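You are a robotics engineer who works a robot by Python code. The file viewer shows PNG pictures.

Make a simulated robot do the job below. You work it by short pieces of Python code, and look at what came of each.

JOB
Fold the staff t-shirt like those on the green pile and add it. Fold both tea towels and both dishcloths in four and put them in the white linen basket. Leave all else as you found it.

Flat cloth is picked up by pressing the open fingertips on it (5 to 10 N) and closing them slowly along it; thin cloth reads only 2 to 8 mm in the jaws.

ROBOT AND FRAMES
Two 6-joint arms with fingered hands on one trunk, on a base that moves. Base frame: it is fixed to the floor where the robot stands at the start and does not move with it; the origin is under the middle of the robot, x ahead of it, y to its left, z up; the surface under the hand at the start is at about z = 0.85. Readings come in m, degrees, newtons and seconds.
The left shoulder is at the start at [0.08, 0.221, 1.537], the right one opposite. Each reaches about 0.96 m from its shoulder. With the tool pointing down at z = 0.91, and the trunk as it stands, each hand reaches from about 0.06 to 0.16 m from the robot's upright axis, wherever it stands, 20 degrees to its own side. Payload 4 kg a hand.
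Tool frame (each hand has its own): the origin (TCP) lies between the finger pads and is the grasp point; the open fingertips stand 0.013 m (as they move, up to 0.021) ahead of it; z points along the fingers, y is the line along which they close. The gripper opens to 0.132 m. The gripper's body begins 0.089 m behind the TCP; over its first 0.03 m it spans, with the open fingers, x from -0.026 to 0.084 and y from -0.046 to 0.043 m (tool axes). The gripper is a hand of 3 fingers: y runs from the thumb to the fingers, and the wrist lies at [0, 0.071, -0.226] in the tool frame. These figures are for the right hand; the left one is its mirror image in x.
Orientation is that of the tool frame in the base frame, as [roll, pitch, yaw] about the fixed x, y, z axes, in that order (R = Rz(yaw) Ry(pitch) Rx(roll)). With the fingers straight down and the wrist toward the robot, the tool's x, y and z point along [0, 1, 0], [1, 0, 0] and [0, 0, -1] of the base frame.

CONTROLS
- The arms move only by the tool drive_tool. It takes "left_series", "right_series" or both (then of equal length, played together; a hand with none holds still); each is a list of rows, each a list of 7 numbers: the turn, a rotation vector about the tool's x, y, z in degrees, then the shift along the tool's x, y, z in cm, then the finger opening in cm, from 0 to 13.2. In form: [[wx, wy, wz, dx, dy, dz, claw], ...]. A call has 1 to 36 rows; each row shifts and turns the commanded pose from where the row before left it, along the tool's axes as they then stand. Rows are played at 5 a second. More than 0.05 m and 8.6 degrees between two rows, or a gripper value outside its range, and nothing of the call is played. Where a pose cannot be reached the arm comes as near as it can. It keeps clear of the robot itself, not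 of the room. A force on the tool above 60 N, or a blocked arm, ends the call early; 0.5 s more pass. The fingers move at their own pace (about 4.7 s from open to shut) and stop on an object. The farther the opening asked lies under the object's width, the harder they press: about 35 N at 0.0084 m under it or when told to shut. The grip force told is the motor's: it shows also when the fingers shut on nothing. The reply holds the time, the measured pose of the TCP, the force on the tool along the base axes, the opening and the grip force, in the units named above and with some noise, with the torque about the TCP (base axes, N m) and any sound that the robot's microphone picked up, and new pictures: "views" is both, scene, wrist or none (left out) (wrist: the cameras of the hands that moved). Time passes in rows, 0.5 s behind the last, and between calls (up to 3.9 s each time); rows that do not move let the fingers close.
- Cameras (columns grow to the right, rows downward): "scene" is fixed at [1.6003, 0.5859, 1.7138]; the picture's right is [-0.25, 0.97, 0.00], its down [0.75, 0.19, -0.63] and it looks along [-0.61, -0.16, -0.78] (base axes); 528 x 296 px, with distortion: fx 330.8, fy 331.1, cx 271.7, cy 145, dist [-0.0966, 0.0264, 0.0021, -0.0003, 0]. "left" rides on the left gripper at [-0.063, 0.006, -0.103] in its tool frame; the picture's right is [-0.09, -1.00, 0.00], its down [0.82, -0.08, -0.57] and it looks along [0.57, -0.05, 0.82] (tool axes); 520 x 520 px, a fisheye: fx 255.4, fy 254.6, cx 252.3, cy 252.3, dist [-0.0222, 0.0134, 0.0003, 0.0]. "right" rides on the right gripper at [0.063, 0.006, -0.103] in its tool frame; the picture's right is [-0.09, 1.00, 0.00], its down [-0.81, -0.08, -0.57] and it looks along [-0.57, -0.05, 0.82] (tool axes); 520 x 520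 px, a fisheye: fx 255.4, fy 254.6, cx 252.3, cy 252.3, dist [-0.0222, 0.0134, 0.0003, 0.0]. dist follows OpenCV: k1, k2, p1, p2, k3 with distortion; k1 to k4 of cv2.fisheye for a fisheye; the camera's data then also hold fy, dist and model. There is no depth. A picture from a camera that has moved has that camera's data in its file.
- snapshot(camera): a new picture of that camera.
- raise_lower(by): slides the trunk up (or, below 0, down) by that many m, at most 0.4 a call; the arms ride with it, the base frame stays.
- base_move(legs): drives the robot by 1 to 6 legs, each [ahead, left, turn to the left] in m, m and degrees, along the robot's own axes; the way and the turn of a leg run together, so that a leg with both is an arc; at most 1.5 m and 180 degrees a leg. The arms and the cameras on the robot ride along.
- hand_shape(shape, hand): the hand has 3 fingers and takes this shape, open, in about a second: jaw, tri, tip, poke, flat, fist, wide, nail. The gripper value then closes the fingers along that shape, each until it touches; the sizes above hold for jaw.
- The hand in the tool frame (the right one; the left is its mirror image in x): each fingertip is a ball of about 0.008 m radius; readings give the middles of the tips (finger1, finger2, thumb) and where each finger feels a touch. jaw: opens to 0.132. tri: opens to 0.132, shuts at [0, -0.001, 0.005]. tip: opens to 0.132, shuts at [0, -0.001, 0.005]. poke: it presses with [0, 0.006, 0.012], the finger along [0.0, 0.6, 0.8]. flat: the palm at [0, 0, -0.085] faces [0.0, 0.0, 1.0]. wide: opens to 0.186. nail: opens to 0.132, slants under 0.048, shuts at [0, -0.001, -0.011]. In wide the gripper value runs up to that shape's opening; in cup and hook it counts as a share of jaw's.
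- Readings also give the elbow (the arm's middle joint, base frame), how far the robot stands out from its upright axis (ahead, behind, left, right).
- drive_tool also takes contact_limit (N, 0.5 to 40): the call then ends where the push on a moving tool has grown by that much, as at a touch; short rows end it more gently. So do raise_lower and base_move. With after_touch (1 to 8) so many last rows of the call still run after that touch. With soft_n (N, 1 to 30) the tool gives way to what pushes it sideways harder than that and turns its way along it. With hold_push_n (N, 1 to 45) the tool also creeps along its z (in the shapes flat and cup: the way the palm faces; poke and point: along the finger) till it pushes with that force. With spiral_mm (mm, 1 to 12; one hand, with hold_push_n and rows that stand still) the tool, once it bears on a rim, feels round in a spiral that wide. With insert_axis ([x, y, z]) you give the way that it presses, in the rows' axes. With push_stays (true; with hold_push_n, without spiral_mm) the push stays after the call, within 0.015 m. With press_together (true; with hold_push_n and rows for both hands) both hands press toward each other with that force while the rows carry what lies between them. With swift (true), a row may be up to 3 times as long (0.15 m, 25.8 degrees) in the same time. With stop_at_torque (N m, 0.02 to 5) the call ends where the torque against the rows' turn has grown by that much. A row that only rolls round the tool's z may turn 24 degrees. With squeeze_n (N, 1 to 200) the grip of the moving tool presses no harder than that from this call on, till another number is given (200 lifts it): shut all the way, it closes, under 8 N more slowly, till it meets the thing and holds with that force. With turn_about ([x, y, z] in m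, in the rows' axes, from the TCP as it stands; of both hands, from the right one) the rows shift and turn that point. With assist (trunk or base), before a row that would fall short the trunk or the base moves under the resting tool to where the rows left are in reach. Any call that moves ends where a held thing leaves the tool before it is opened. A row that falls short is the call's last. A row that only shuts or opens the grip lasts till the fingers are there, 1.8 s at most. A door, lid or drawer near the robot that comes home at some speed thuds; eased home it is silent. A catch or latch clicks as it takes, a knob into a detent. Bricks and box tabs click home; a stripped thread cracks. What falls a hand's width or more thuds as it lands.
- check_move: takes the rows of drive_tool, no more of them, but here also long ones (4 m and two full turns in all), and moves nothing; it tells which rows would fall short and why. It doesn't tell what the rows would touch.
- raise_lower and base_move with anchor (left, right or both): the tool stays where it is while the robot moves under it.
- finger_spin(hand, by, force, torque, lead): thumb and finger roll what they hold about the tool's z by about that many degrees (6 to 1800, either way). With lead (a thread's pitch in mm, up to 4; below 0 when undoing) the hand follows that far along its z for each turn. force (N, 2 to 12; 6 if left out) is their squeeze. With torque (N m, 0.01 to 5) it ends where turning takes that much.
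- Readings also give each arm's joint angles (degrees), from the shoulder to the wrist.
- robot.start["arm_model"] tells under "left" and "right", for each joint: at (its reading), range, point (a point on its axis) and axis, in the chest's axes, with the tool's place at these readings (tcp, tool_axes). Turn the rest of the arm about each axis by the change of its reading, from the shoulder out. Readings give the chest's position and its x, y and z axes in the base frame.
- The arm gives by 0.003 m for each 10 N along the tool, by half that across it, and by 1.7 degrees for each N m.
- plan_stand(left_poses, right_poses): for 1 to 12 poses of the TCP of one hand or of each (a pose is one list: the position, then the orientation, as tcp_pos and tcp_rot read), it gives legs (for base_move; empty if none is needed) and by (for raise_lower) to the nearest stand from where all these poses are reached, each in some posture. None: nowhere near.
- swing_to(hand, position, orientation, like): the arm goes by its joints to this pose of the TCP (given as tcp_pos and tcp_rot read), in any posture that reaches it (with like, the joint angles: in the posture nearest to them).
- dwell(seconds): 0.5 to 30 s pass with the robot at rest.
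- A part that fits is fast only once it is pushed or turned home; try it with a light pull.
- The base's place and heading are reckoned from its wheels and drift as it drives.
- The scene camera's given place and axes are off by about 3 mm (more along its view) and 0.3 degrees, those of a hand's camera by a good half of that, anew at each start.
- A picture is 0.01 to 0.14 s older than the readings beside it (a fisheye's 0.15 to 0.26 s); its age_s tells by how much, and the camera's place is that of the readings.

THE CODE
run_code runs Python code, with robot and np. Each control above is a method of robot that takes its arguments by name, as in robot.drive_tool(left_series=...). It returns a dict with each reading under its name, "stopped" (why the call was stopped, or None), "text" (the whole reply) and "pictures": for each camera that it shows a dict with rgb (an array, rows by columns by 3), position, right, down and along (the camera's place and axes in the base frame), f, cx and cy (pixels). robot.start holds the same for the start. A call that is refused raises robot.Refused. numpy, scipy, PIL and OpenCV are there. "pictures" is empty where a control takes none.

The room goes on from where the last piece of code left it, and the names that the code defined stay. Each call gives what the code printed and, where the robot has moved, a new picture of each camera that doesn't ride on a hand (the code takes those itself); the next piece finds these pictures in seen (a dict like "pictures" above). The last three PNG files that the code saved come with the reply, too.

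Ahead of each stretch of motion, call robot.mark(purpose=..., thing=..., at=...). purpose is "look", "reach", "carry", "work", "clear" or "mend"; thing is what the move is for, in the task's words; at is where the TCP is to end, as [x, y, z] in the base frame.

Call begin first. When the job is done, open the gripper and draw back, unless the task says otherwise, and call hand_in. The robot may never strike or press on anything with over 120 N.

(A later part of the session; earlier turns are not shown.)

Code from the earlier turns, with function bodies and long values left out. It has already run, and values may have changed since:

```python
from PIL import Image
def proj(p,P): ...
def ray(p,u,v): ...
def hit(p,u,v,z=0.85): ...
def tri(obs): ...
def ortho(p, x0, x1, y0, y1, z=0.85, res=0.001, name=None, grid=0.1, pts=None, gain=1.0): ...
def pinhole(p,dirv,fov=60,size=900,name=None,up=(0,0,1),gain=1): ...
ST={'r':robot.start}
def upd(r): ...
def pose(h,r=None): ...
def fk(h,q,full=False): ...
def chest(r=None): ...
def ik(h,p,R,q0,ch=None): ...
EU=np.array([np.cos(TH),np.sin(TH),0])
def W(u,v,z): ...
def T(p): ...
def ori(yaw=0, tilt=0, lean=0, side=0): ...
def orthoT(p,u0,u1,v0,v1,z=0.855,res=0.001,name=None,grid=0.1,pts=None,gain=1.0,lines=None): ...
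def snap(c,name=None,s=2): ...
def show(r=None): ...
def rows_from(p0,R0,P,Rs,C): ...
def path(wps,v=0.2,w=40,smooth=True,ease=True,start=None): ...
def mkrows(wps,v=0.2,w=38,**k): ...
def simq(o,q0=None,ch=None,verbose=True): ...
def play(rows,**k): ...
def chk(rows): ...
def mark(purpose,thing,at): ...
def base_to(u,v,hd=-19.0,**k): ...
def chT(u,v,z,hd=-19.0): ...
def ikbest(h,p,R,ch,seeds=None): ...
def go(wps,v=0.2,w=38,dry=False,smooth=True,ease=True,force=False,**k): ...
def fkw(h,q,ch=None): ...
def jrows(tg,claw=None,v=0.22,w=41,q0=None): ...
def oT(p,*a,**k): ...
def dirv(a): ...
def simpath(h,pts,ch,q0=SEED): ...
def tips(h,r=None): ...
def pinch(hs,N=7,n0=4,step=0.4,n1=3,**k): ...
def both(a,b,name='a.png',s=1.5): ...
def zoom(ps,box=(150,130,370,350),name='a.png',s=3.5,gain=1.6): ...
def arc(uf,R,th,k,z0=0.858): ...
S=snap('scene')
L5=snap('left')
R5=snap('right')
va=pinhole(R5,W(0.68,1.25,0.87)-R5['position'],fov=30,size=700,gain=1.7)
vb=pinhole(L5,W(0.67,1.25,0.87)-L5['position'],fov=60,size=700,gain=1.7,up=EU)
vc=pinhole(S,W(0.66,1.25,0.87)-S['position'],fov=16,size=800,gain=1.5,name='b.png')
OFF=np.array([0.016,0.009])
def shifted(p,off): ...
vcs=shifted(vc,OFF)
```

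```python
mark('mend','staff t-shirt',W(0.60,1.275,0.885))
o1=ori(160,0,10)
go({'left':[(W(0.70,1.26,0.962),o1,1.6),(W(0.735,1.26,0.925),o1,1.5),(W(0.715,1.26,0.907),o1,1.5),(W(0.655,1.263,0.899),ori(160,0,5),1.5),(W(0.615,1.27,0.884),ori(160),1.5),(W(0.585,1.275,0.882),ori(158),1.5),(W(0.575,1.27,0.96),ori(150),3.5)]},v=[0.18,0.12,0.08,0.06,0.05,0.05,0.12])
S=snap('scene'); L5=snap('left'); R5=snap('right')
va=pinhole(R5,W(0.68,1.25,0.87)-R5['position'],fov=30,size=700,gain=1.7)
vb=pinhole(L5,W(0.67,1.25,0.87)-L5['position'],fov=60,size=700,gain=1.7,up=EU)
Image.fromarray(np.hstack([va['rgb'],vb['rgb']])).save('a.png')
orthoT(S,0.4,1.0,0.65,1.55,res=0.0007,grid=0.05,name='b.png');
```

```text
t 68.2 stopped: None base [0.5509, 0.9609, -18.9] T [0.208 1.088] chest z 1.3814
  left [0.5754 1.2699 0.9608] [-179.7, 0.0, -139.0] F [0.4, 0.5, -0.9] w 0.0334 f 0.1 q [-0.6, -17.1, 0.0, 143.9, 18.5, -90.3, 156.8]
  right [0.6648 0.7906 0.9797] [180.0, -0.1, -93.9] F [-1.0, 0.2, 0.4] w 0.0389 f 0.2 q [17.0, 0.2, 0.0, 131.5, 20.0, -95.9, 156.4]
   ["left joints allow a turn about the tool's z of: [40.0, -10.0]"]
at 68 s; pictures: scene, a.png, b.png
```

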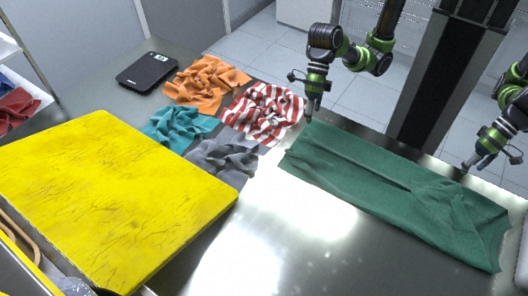

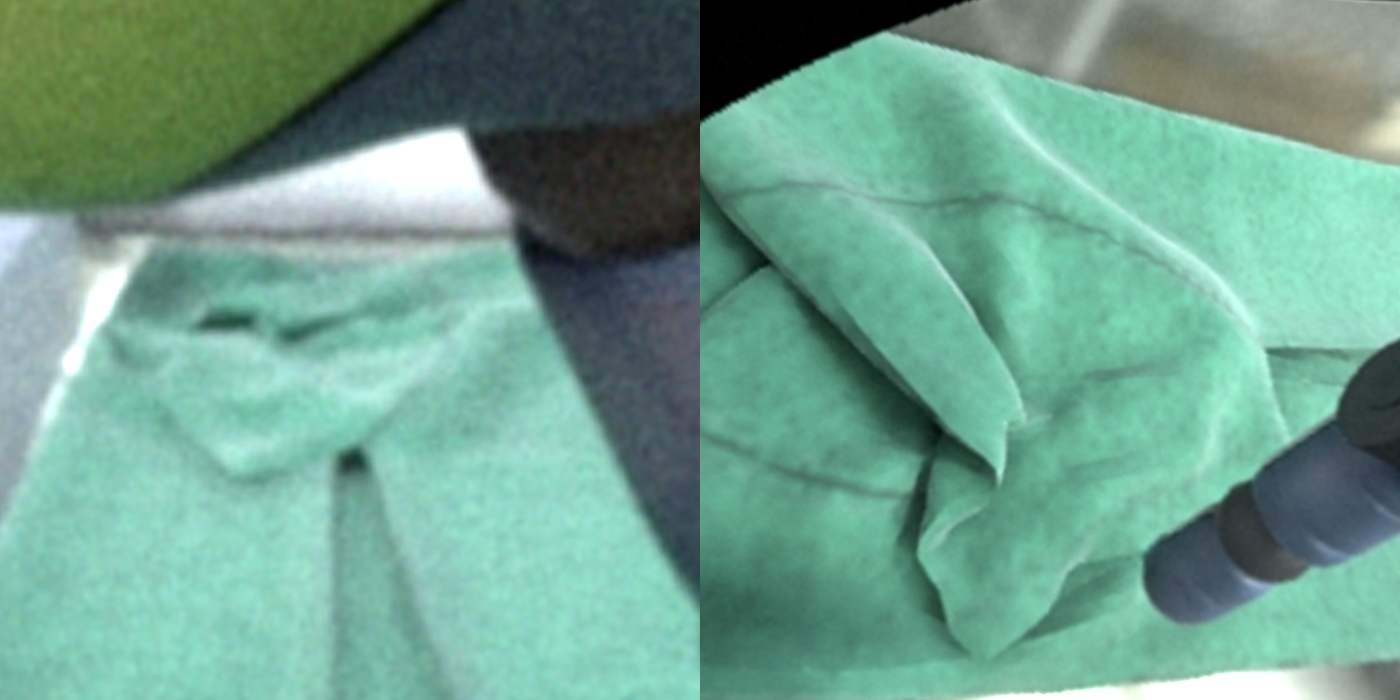

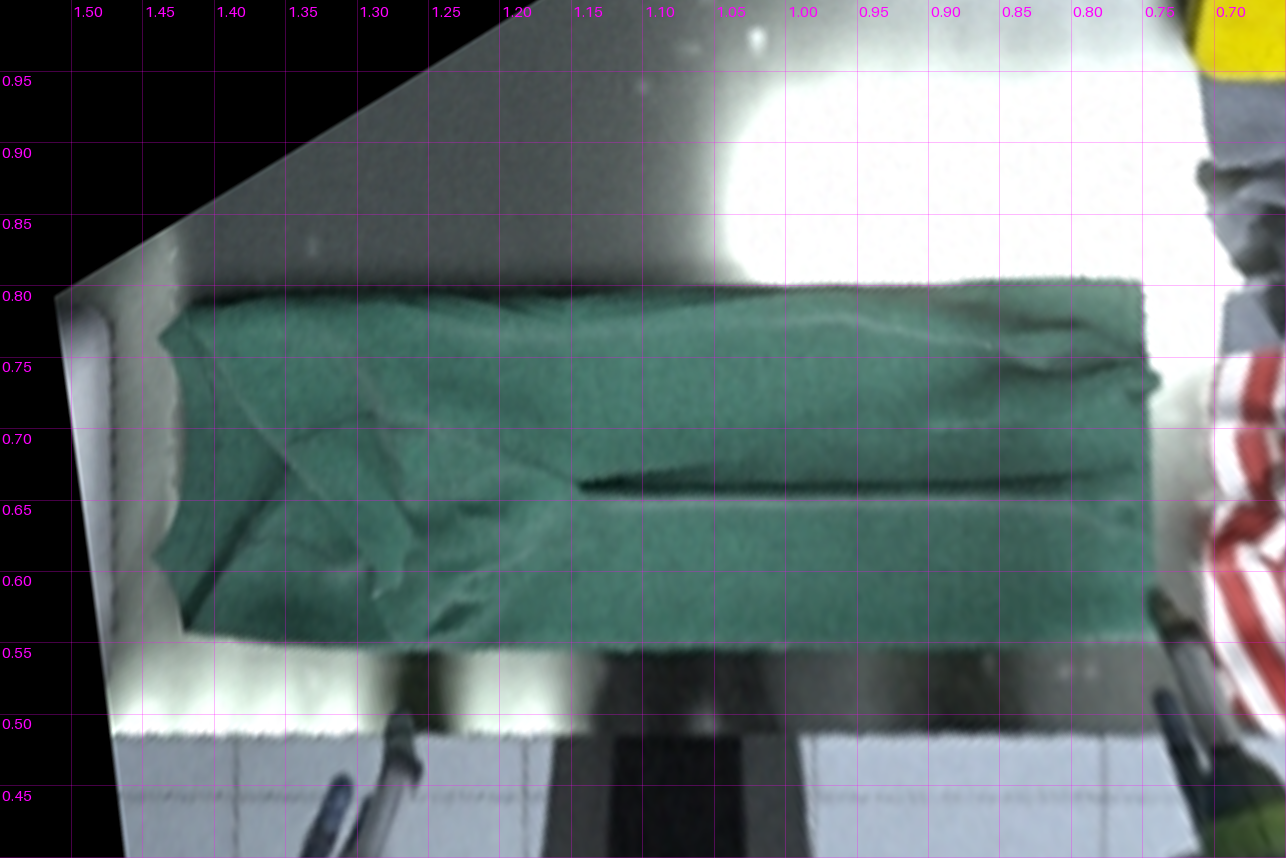

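```python
bu=0.19
print('start'); ch=chT(bu,0.79,1.38)
simpath('left',[(W(0.595,0.787,0.868),ori(110))],ch); simpath('right',[(W(0.787,0.787,0.868),ori(-110))],ch)
ch=chT(bu,0.79,1.48)
print('lift')
simpath('left',[(W(0.595,v,z),ori(y,0,l,s)) for v,z,y,l,s in [(0.787,0.968,110,0,0),(0.83,1.03,110,8,0),(0.90,1.09,110,16,-10)]],ch)
simpath('right',[(W(0.787,v,z),ori(y,0,l,s)) for v,z,y,l,s in [(0.787,0.968,-110,0,0),(0.83,1.03,-110,8,0),(0.90,1.09,-110,16,0)]],ch)
ch=chT(bu,1.06,1.48)
print('down')
simpath('left',[(W(0.595,v,z),ori(y,0,l,s)) for v,z,y,l,s in [(1.17,1.09,110,16,-10),(1.26,0.99,110,5,-20),(1.32,0.895,110,0,-30)]],ch)
simpath('right',[(W(0.787,v,z),ori(y,0,l,s)) for v,z,y,l,s in [(1.17,1.09,-110,16,0),(1.26,0.99,-110,8,-5),(1.32,0.895,-110,5,-10)]],ch)
for zc in [1.48,1.40]:
  print('pick',zc); ch=chT(bu,1.06,zc)
  simpath('left',[(W(0.60,1.31,0.87),ori(y)) for y in [150,170,180]],ch)
  simpath('right',[(W(0.785,1.31,0.87),ori(y)) for y in [-90,-70,-55]],ch)
for zc in [1.58,1.48,1.40]:
  print('place',zc); ch=chT(0.215,1.70,zc)
  simpath('left',[(W(u,1.81,z),ori(95,0,l)) for u,z,l in [(0.7,1.27,60),(1.17,1.24,75),(1.05,1.12,60),(0.88,0.93,35)]],ch)
  simpath('right',[(W(u,1.62,z),ori(-150,0,l)) for u,z,l in [(0.7,1.27,50),(1.17,1.24,65),(1.05,1.12,55),(0.88,0.93,35)]],ch)
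```

```text
start
   left [0.595, 0.787, 0.868] [-27, -4, 0, 115, 26, -81, 140] 0.0
   right [0.787, 0.787, 0.868] [-17, 23, 0, 81, 32, -79, 128] 0.0
lift
   left [0.595, 0.787, 0.968] [-27, -4, 0, 115, 26, -81, 140] 0.0
   left [0.595, 0.83, 1.03] [-23, -8, 0, 129, 26, -86, 136] 0.0
   left [0.595, 0.9, 1.09] [-2, -13, 0, 141, 44, -89, 125] 0.0
   right [0.787, 0.787, 0.968] [-17, 23, 0, 81, 32, -79, 128] 0.0
   right [0.787, 0.83, 1.03] [-23, 22, 0, 91, 26, -79, 133] 0.0
   right [0.787, 0.9, 1.09] [-31, 26, 0, 95, 18, -76, 138] 0.0
down
   left [0.595, 1.17, 1.09] [-2, -13, 0, 141, 44, -89, 125] 0.0
   left [0.595, 1.26, 0.99] [22, -10, 0, 118, 62, -102, 107] 0.0
   left [0.595, 1.32, 0.895] [34, -1, 0, 90, 67, -109, 91] 0.0
   right [0.787, 1.17, 1.09] [-31, 26, 0, 95, 18, -76, 138] 0.0
   right [0.787, 1.26, 0.99] [-39, 37, 0, 62, 14, -62, 142] 0.0
   right [0.787, 1.32, 0.895] [-43, 55, 0, 12, 16, -32, 139] 0.0213
pick 1.48
   left [0.6, 1.31, 0.87] [13, -15, 0, 109, 29, -66, 131] 0.0
   left [0.6, 1.31, 0.87] [9, -17, 0, 111, 14, -56, 157] 0.0
   left [0.6, 1.31, 0.87] [6, -18, 0, 111, 5, -54, 172] 0.0003
   right [0.785, 1.31, 0.87] [-38, 53, 0, 12, 46, -42, 99] 0.0304
   right [0.785, 1.31, 0.87] [-37, 53, 0, 12, 47, -53, 82] 0.0432
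   right [0.785, 1.31, 0.87] [-37, 54, 0, 12, 45, -61, 71] 0.0536
pick 1.4
   left [0.6, 1.31, 0.87] [13, -14, 0, 122, 27, -78, 138] 0.0
   left [0.6, 1.31, 0.87] [9, -16, 0, 124, 13, -69, 161] 0.0
   left [0.6, 1.31, 0.87] [7, -17, 0, 124, 6, -67, 172] 0.0032
   right [0.785, 1.31, 0.87] [-38, 59, 0, 12, 41, -52, 107] 0.0021
   right [0.785, 1.31, 0.87] [-37, 59, 0, 12, 43, -62, 89] 0.016
   right [0.785, 1.31, 0.87] [-37, 60, 0, 12, 42, -70, 77] 0.0271
place 1.58
   left [0.7, 1.81, 1.27] [-11, -19, 0, 144, 34, -62, 84] 0.0
   left [1.17, 1.81, 1.24] [-4, 61, 0, 12, 99, -37, -4] 0.0013
   left [1.05, 1.81, 1.12] [-2, 56, 0, 2, 99, -44, -4] 0.0499
   left [0.88, 1.81, 0.93] [-2, 44, 0, 2, 80, -46, 22] 0.0578
   right [0.7, 1.62, 1.27] [-28, -19, 0, 142, -15, -38, 170] 0.0
   right [1.17, 1.62, 1.24] [-9, 60, 0, 12, -20, 30, 172] 0.0029
   right [1.05, 1.62, 1.12] [-11, 52, 0, 2, -10, 42, 163] 0.0453
   right [0.88, 1.62, 0.93] [-15, 37, 0, 2, -5, 39, 164] 0.0594
place 1.48
   left [0.7, 1.81, 1.27] [-8, -2, 0, 147, 36, -81, 94] 0.0379
   left [1.17, 1.81, 1.24] [-4, 52, 0, 47, 66, -40, 37] 0.0
   left [1.05, 1.81, 1.12] [-4, 30, 0, 74, 49, -51, 63] 0.0
   left [0.88, 1.81, 0.93] [-5, 12, 0, 83, 43, -61, 77] 0.0
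   right [0.7, 1.62, 1.27] [-31, -4, 0, 147, -17, -58, 167] 0.0251
   right [1.17, 1.62, 1.24] [-9, 51, 0, 47, 108, -10, 46] 0.0
   right [1.05, 1.62, 1.12] [-11, 28, 0, 74, 36, -13, 121] 0.0
   right [0.88, 1.62, 0.93] [-14, 7, 0, 84, 15, -20, 146] 0.0
place 1.4
   left [0.7, 1.81, 1.27] [-8, 24, 0, 147, 38, -110, 113] 0.0522
   left [1.17, 1.81, 1.24] [-4, 54, 0, 55, 56, -46, 51] 0.0
   left [1.05, 1.81, 1.12] [-4, 34, 0, 82, 43, -59, 73] 0.0
   left [0.88, 1.81, 0.93] [-5, 13, 0, 95, 39, -71, 86] 0.0
   right [0.7, 1.62, 1.27] [-32, 19, 0, 147, -19, -86, 160] 0.0438
   right [1.17, 1.62, 1.24] [-9, 53, 0, 56, 50, -13, 105] 0.0
   right [1.05, 1.62, 1.12] [-11, 30, 0, 83, 19, -24, 138] 0.0
   right [0.88, 1.62, 0.93] [-14, 7, 0, 97, 10, -33, 153] 0.0
at 68 s; pictures: none, as the robot has not moved
```

```python
bu,bv=0.21,0.86
cur=T(list(ST['r']['robot x, y, heading'][:2])+[0]); dv=cur[1]-bv
gL=np.array([0.600,0.797]); gR=np.array([0.780,0.800])
wp={'left':[(W(gL[0],gL[1]+dv,0.96),ori(100),5),(W(gL[0],gL[1]+dv,0.868),ori(100),5)],'right':[(W(gR[0],gR[1]+dv,0.96),ori(-100),5),(W(gR[0],gR[1]+dv,0.868),ori(-100),5)]}
go(wp,dry=True)
Image.fromarray(oT(R5,0.5,0.9,0.68,1.0,z=0.86,res=0.0005,grid=0.05,gain=1.5)).save('a.png')
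```

```text
left n 13 worst 0.0 qend [-35.  -0.   0. 111.  27. -81. 138.] min [-36. -15.   0. 111.  14. -95. 138.] max [ -5.   5.   0. 142.  27. -81. 162.]
right n 13 worst 0.0 qend [-11.  18.   0.  88.  37. -89. 116.] min [ -11.    2.    0.   88.   20. -101.  116.] max [ 13.  22.   0. 129.  38. -89. 156.]
every row is in reach
left fingertips at the last pose, as now bent (base frame): [[0.917, 0.796, 0.862], [0.893, 0.8, 0.862], [0.897, 0.748, 0.863]]
right fingertips at the last pose, as now bent (base frame): [[1.07, 0.688, 0.863], [1.049, 0.699, 0.863], [1.087, 0.743, 0.864]]
at 68 s; pictures: scene, a.png
```

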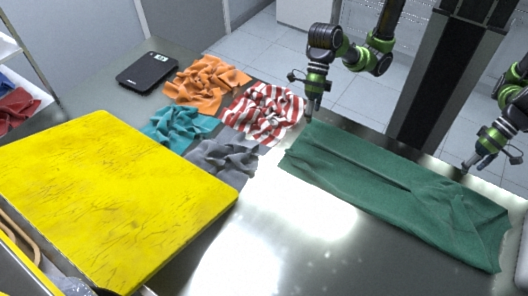

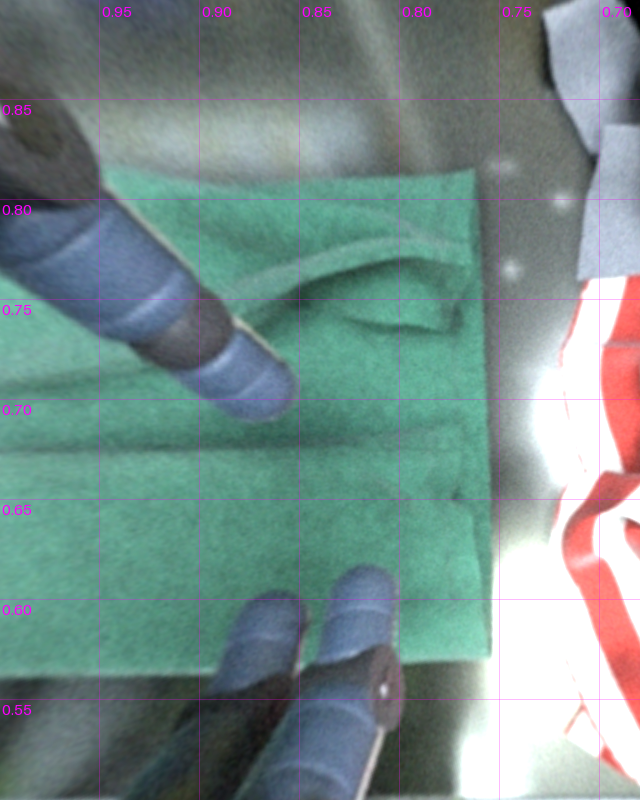

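```python
gL=np.array([0.608,0.797]); gR=np.array([0.777,0.803]); oL=ori(100); oR=ori(-100)
mark('reach','staff t-shirt',W(*gL,0.868))
go({'left':[(W(gL[0],gL[1]+dv,0.935),oL,5)],'right':[(W(gR[0],gR[1]+dv,0.935),oR,5)]})
base_to(0.208,0.86)
L5=snap('left'); R5=snap('right')
Image.fromarray(np.hstack([oT(L5,0.5,0.9,0.68,1.0,z=0.86,res=0.0005,grid=0.05,gain=1.5,pts=tips('left')),oT(R5,0.5,0.9,0.68,1.0,z=0.86,res=0.0005,grid=0.05,gain=1.5,pts=tips('right'))])).save('a.png')
```

```text
t 70.9 stopped: None base [0.5509, 0.9609, -18.9] T [0.208 1.088] chest z 1.3814
  left [0.6078 1.025  0.9346] [179.9, 0.0, 171.0] F [0.1, 0.8, 0.7] w 0.0487 f 0.1 q [-35.1, 3.8, 0.0, 118.6, 26.9, -91.5, 143.3]
  right [0.7767 1.0308 0.9357] [180.0, -0.3, -29.0] F [-1.0, -0.4, 0.1] w 0.0485 f 0.1 q [-11.3, 19.3, 0.0, 97.8, 37.1, -97.8, 122.9]
   ["left joints allow a turn about the tool's z of: [40.0, -30.0]", "right joints allow a turn about the tool's z of: [30.0, -30.0]"]
t 73.2 stopped: None base [0.4779, 0.7446, -18.8] T [0.209 0.86 ] chest z 1.3814
  left [0.6088 0.7946 0.9345] [179.8, 0.0, 171.1] F [-0.2, 0.7, 0.9] w 0.0487 f 0.1 q [-35.1, 3.9, 0.0, 118.5, 26.9, -91.5, 143.3]
  right [0.7773 0.8005 0.9346] [-179.9, 0.1, -29.0] F [-0.8, 0.1, 0.0] w 0.0485 f 0.1 q [-11.2, 19.5, 0.0, 97.5, 37.2, -97.9, 123.0]
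at 73 s; pictures: scene, a.png
```

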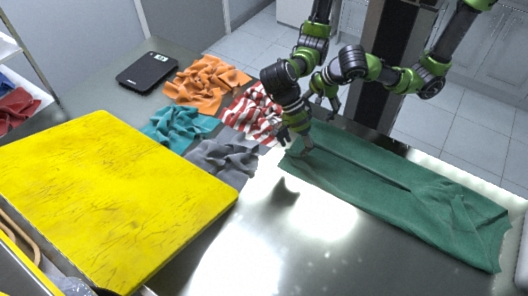

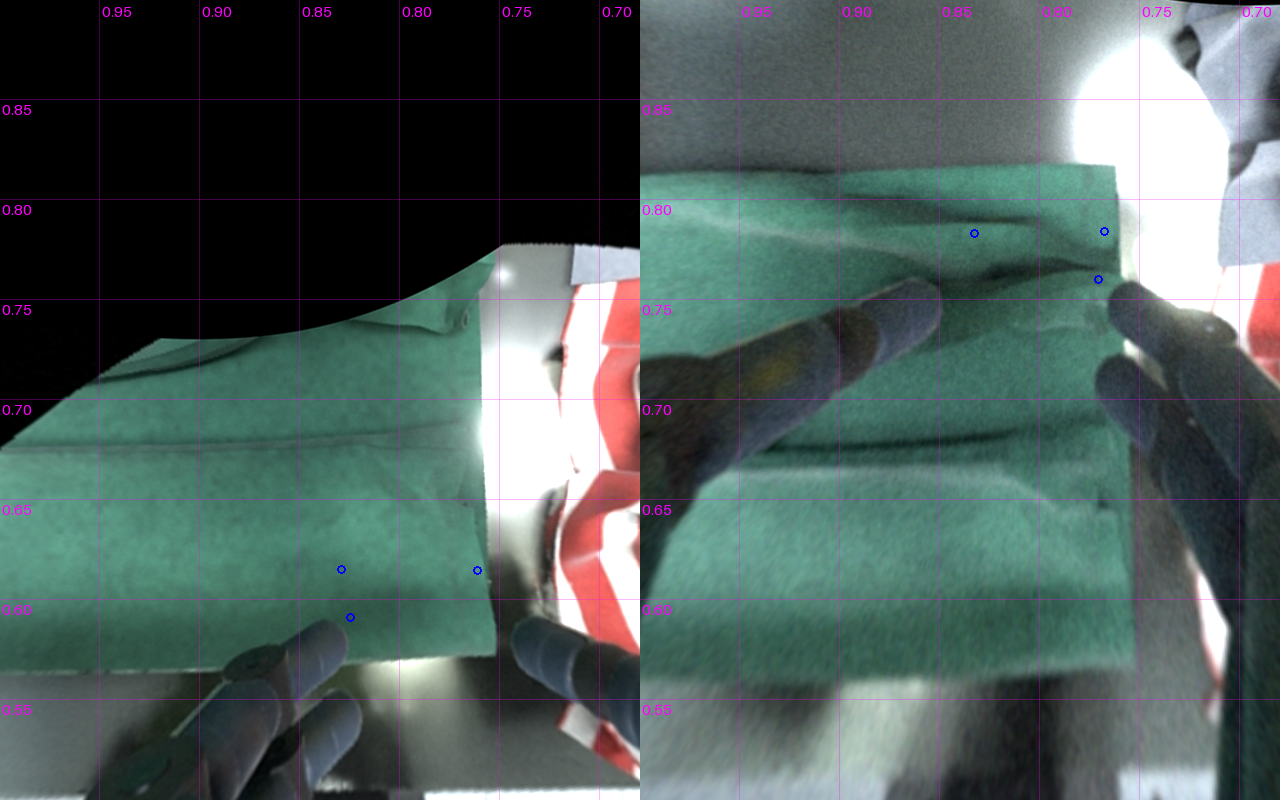

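```python
gL=np.array([0.608,0.799]); gR=np.array([0.780,0.805])
go({'left':[(W(*gL,0.873),oL,5)],'right':[(W(*gR,0.873),oR,5)]},v=0.1)
r=pinch(['left','right'],N=8,n0=3,step=0.5,n1=2)
L5=snap('left'); R5=snap('right'); zoom([L5,R5],name='b.png',box=(120,100,400,380),s=2.7)
mark('work','staff t-shirt',W(*gL,0.965))
r=upd(robot.raise_lower(by=0.10)); show(r)
L5=snap('left'); R5=snap('right'); both(L5,R5)
S=snap('scene'); orthoT(S,0.4,1.0,0.6,1.55,res=0.0007,grid=0.05,name='c.png');
```

```text
t 74.8 stopped: None base [0.4779, 0.7447, -18.8] T [0.209 0.86 ] chest z 1.3814
  left [0.6076 0.8004 0.8731] [179.9, 0.0, 171.1] F [-0.3, 0.2, 1.9] w 0.0487 f 0.1 q [-34.6, 0.1, 0.0, 112.0, 27.4, -82.5, 138.2]
  right [0.7798 0.8065 0.8736] [-180.0, 0.0, -29.0] F [-0.6, -0.1, 1.2] w 0.0485 f 0.2 q [-11.7, 17.5, 0.0, 89.8, 36.6, -89.9, 117.5]
   ["left joints allow a turn about the tool's z of: [50.0, -30.0]", "right joints allow a turn about the tool's z of: [50.0, -40.0]"]
t 81.5 stopped: None base [0.4779, 0.7447, -18.8] T [0.209 0.86 ] chest z 1.3815
  left [0.6078 0.8005 0.8645] [179.9, 0.1, 171.1] F [0.7, 2.0, 8.4] w 0.0103 f 35.0 q [-34.5, -0.2, 0.0, 110.7, 27.5, -81.1, 137.4]
  right [0.7799 0.8062 0.8669] [-180.0, 0.0, -28.9] F [-1.9, -0.3, 8.3] w 0.0139 f 34.8 q [-11.6, 17.5, 0.0, 88.5, 36.7, -89.1, 116.7]
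   ['left_mean force: [0.12, 0.78, 6.29]', 'right_mean force: [-0.87, 0.0, 6.78]', "left joints allow a turn about the tool's z of: [60.0, -30.0]", "right joints allow a turn about the tool's z of: [50.0, -40.0]"]
t 83.5 stopped: None base [0.4779, 0.7447, -18.8] T [0.209 0.86 ] chest z 1.4817
  left [0.6077 0.8007 0.961 ] [179.9, -0.1, 171.1] F [0.3, 0.7, 0.3] w 0.0101 f 35.0 q [-34.6, -0.5, 0.0, 110.5, 27.5, -80.7, 137.3]
  right [0.7797 0.8062 0.9629] [-180.0, 0.1, -28.9] F [-1.0, 0.3, -0.4] w 0.0125 f 35.5 q [-11.7, 17.1, 0.0, 88.5, 36.7, -88.6, 116.5]
at 84 s; pictures: scene, b.png, a.png, c.png
```

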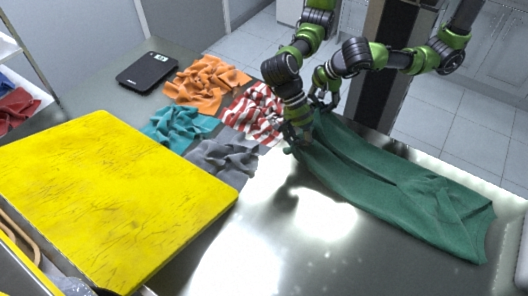

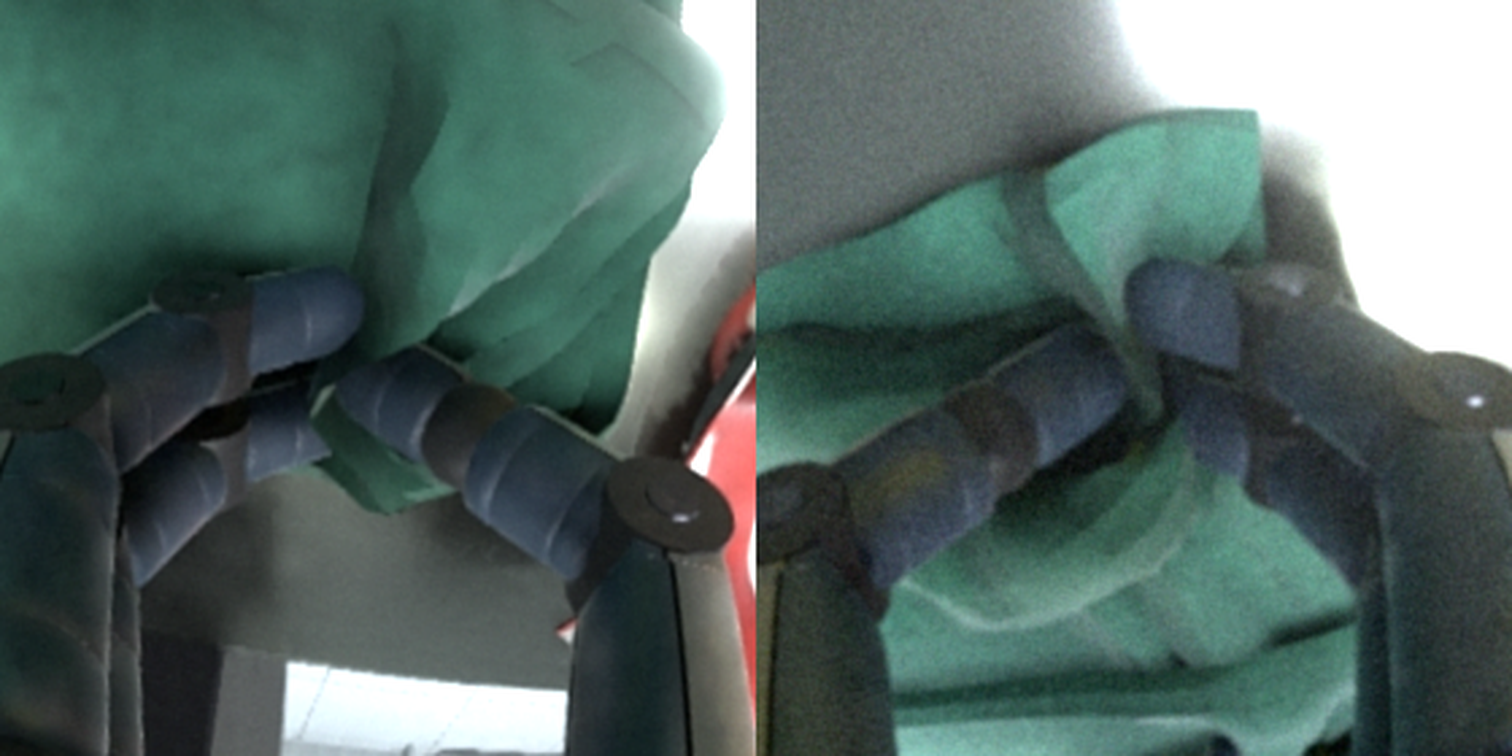

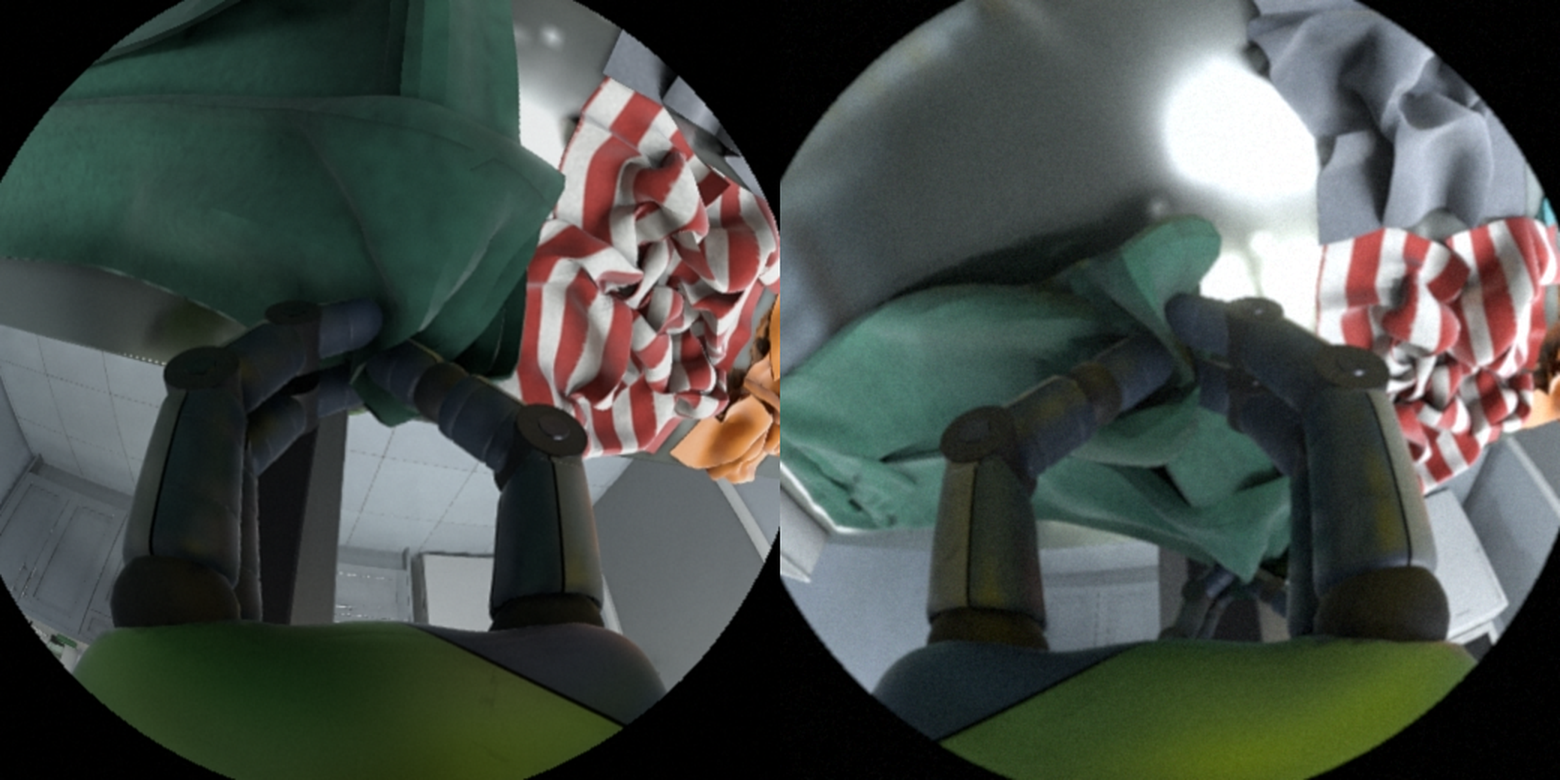

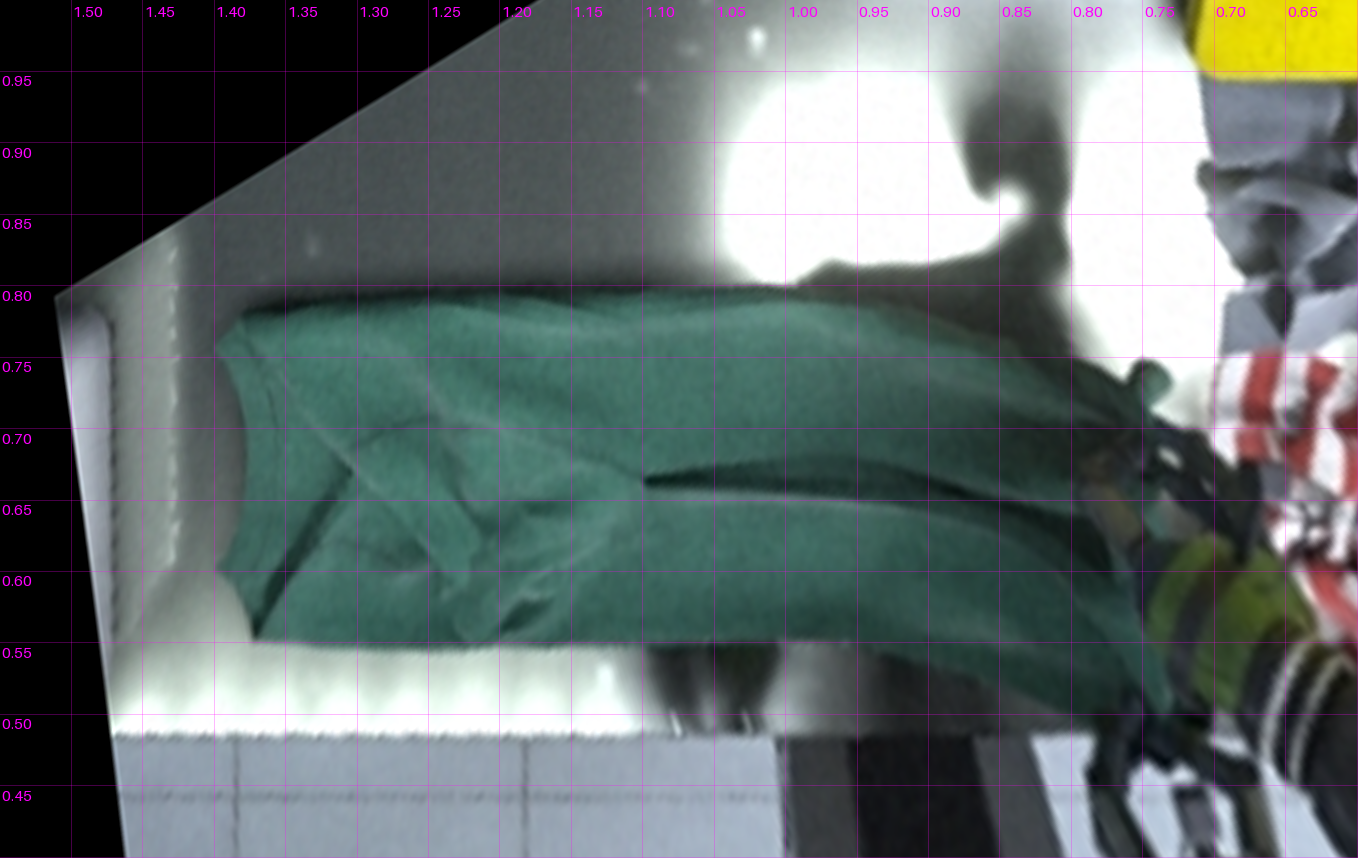

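```python
mark('work','staff t-shirt',W(0.603,1.33,0.90))
go({'left':[(W(0.604,0.85,1.03),ori(102,0,6,-3),0),(W(0.602,0.93,1.095),ori(105,0,12,-8),0)],'right':[(W(0.783,0.853,1.03),ori(-100,0,6,0),0),(W(0.785,0.933,1.095),ori(-100,0,14,-3),0)]},v=0.16)
base_to(0.212,1.12)
S=snap('scene','a.png')
L5=snap('left'); R5=snap('right'); both(L5,R5,'b.png')
```

```text
t 86.3 stopped: None base [0.4779, 0.7447, -18.8] T [0.209 0.86 ] chest z 1.4817
  left [0.6022 0.9295 1.0943] [-168.8, 9.5, 177.7] F [0.8, 0.5, -0.5] w 0.0091 f 34.8 q [-12.0, -10.8, 0.0, 141.4, 39.3, -92.8, 129.9]
  right [0.786  0.9327 1.0952] [179.3, -14.4, -28.7] F [-1.9, 0.4, -0.3] w 0.0115 f 35.0 q [-29.0, 23.6, 0.0, 100.8, 21.9, -88.4, 130.1]
   ["left joints allow a turn about the tool's z of: [30.0, -40.0]", "right joints allow a turn about the tool's z of: [40.0, -50.0]"]
t 89.0 stopped: None base [0.5666, 0.9903, -18.5] T [0.213 1.121] chest z 1.4817
  left [0.6053 1.1944 1.0946] [-168.8, 9.5, 177.9] F [1.3, 1.0, -0.1] w 0.0091 f 35.0 q [-11.9, -10.7, 0.0, 141.4, 39.4, -92.9, 129.9]
  right [0.7884 1.1981 1.0952] [179.2, -14.4, -28.5] F [-1.0, 0.3, -0.8] w 0.0113 f 34.9 q [-29.0, 23.7, 0.0, 100.8, 21.9, -88.4, 130.1]
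at 89 s; pictures: scene, a.png, b.png
```

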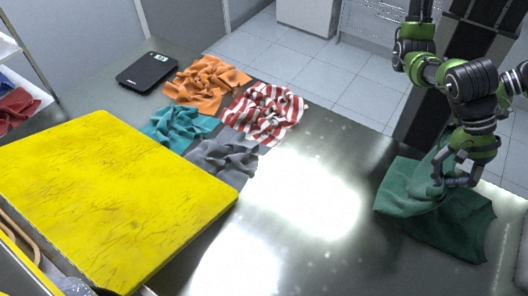

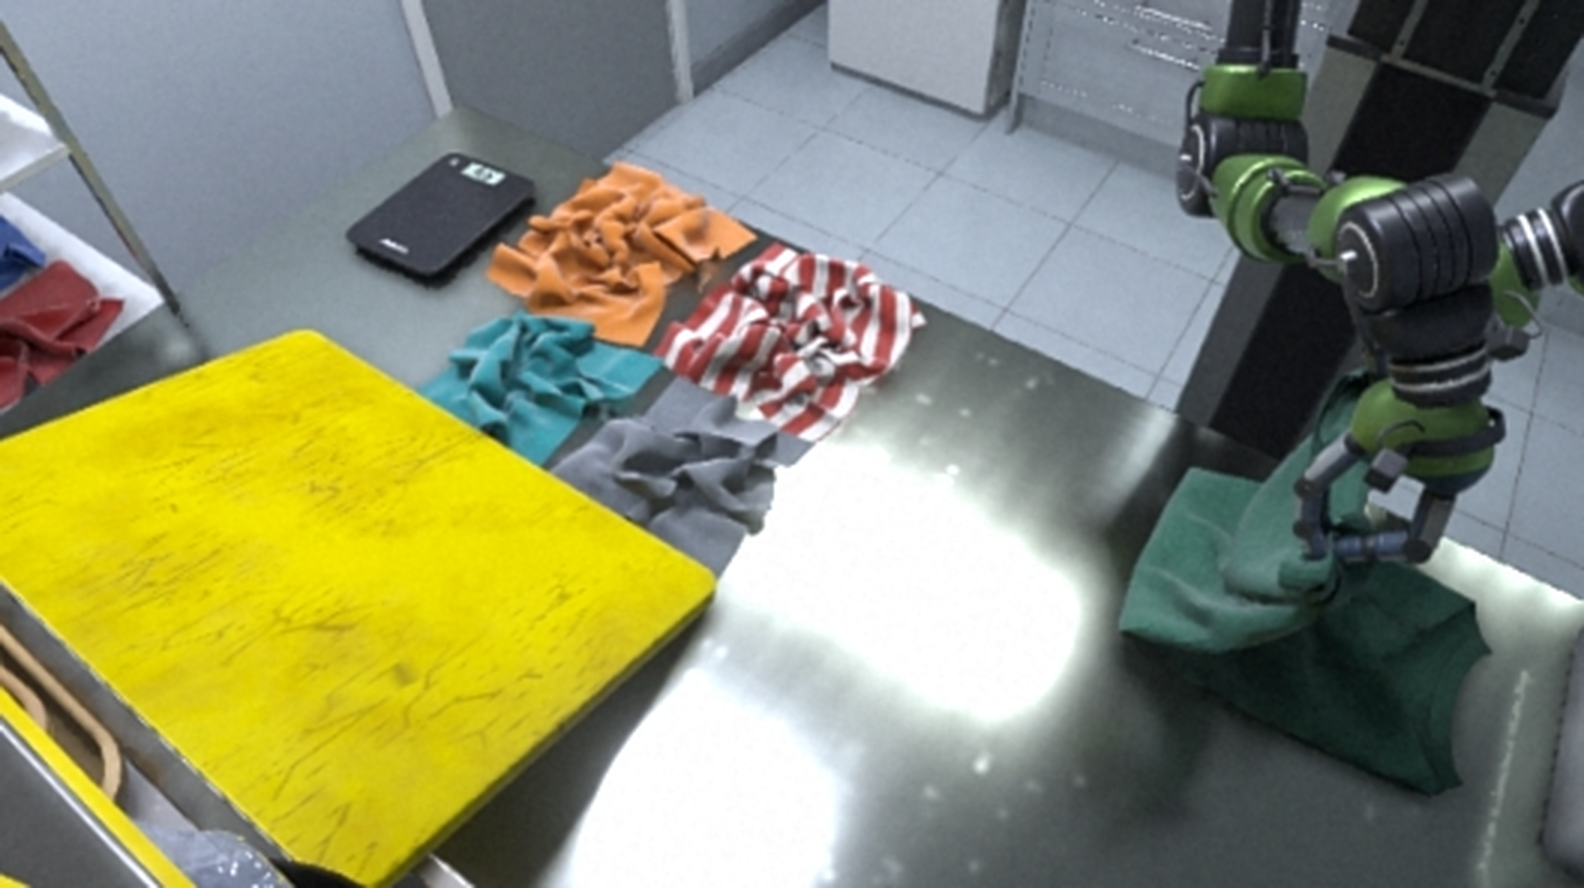

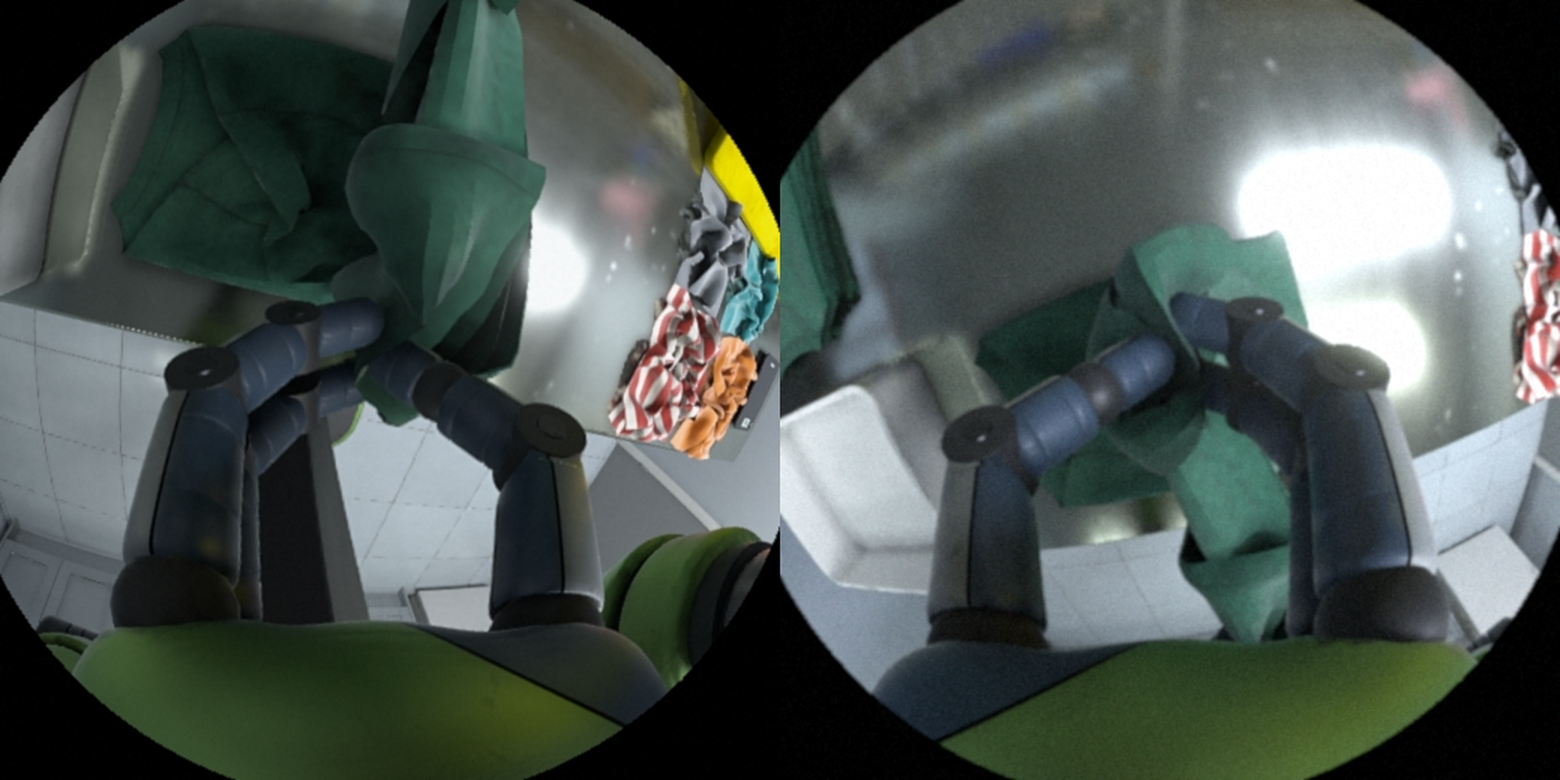

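```python
go({'left':[(W(0.603,1.255,1.025),ori(105,0,6,-14),0),(W(0.602,1.305,0.955),ori(105,0,2,-20),0),(W(0.602,1.335,0.905),ori(105,0,0,-25),0)],
    'right':[(W(0.786,1.258,1.025),ori(-100,0,10,-4),0),(W(0.784,1.308,0.955),ori(-100,0,7,-4),0),(W(0.783,1.335,0.905),ori(-100,0,6,-4),0)]},v=0.14)
S=snap('scene'); orthoT(S,0.4,1.0,0.85,1.55,res=0.0006,grid=0.05,name='a.png',z=0.865,gain=1.3)
L5=snap('left'); R5=snap('right'); both(L5,R5,'b.png')
```

```text
t 91.7 stopped: None base [0.5665, 0.9902, -18.6] T [0.213 1.121] chest z 1.4817
  left [0.6022 1.3348 0.9047] [-155.8, -6.3, 174.5] F [0.4, 1.1, 0.9] w 0.0091 f 35.4 q [26.8, -8.2, 0.0, 100.7, 63.9, -106.0, 91.8]
  right [0.7832 1.3345 0.905 ] [177.0, -6.7, -28.4] F [-0.3, -0.4, 0.5] w 0.0108 f 34.5 q [-39.8, 36.4, 0.0, 48.5, 23.3, -53.9, 128.6]
   ["left joints allow a turn about the tool's z of: [10.0, -80.0]", "right joints allow a turn about the tool's z of: [30.0, -40.0]"]
at 93 s; pictures: scene, a.png, b.png
```

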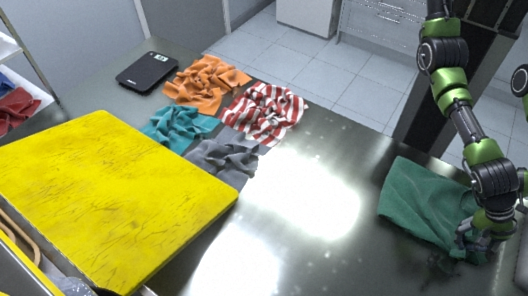

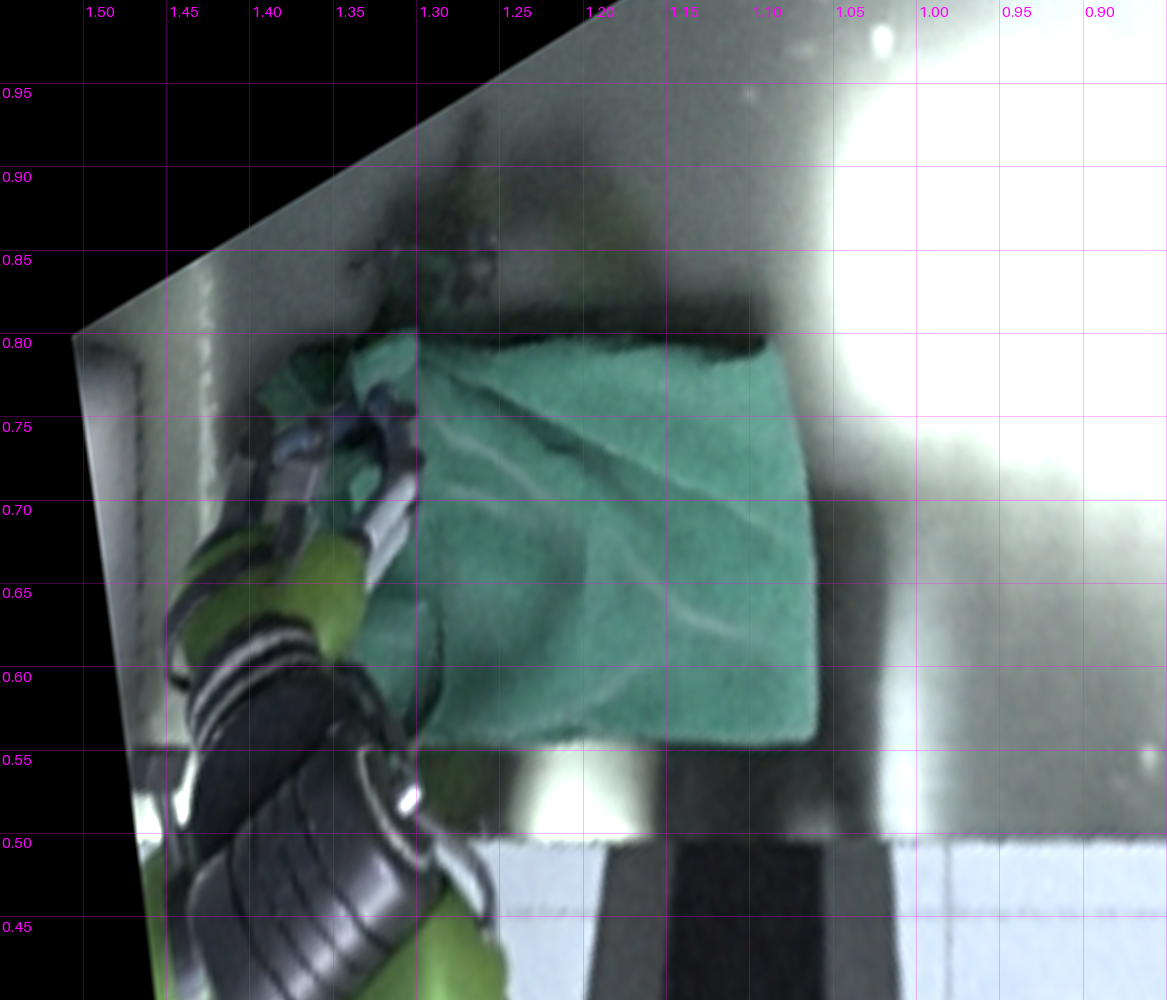

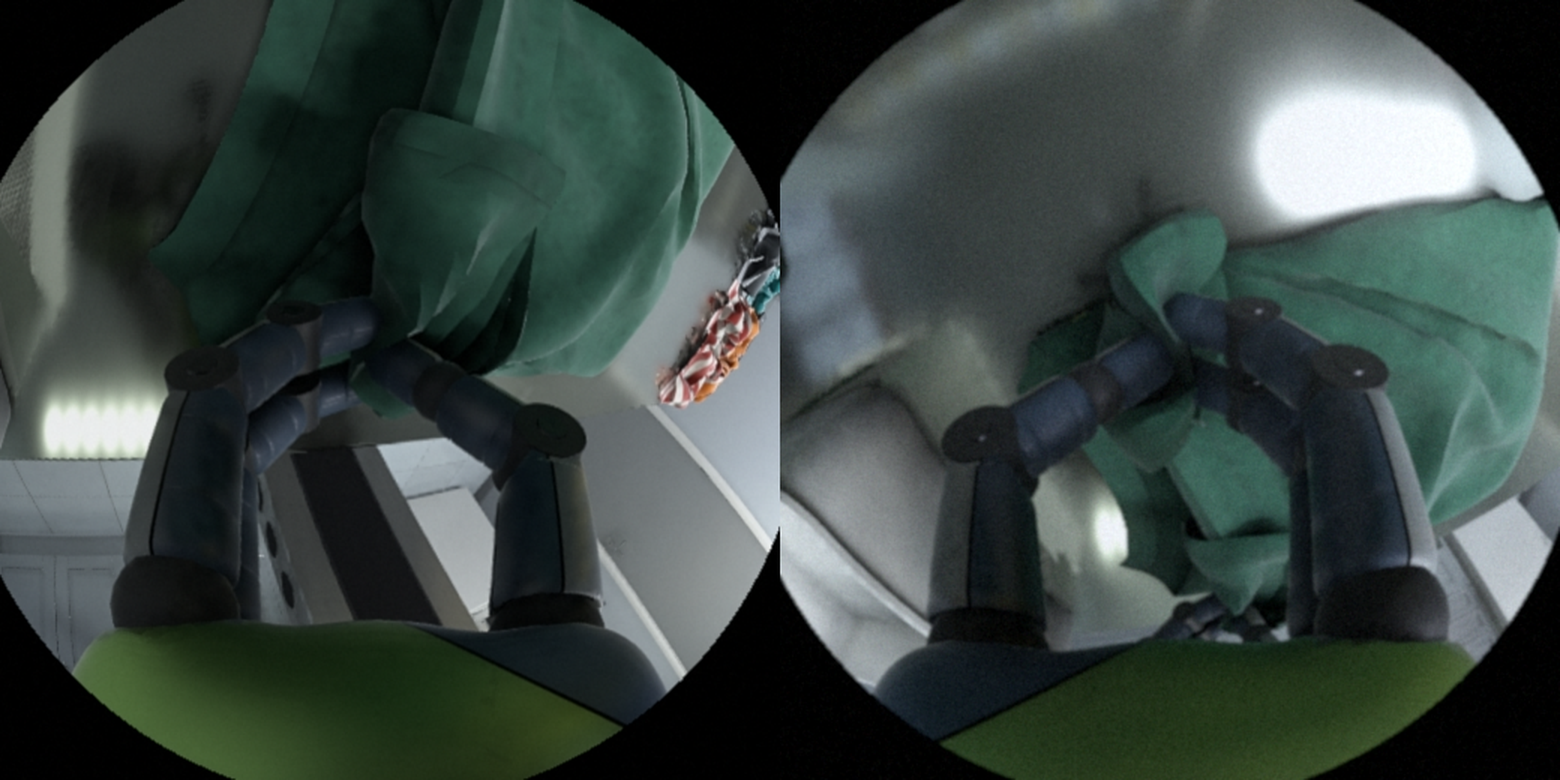

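```python
mark('work','staff t-shirt',W(0.602,1.305,0.905))
go({'left':[(W(0.602,1.25,0.99),ori(105,0,4,-20),0),(W(0.602,1.13,1.07),ori(105,0,10,-10),0),(W(0.602,1.24,0.985),ori(105,0,4,-20),0),(W(0.602,1.305,0.905),ori(105,0,0,-27),0)],
    'right':[(W(0.783,1.23,0.985),ori(-100,0,9,-6),0),(W(0.785,1.10,1.05),ori(-100,0,14,-4),0),(W(0.784,1.21,0.975),ori(-100,0,9,-10),0),(W(0.783,1.275,0.905),ori(-100,0,6,-16),0)]},v=0.16)
S=snap('scene'); orthoT(S,0.4,1.0,0.85,1.55,res=0.0006,grid=0.05,name='a.png',z=0.865,gain=1.3)
L5=snap('left'); R5=snap('right'); both(L5,R5,'b.png')
```

```text
t 97.8 stopped: None base [0.5665, 0.9902, -18.5] T [0.213 1.121] chest z 1.4817
  left [0.6028 1.305  0.9049] [-153.6, -6.7, 174.4] F [0.5, 0.3, 0.6] w 0.0089 f 34.5 q [23.2, -9.6, 0.0, 100.9, 66.3, -102.4, 93.2]
  right [0.7825 1.2745 0.9052] [165.3, -8.2, -27.2] F [-1.2, 0.5, 0.1] w 0.0106 f 34.4 q [-38.9, 34.4, 0.0, 53.0, 12.4, -63.7, 132.3]
   ["left joints allow a turn about the tool's z of: [20.0, -70.0]", "right joints allow a turn about the tool's z of: [30.0, -40.0]"]
at 99 s; pictures: scene, a.png, b.png
```

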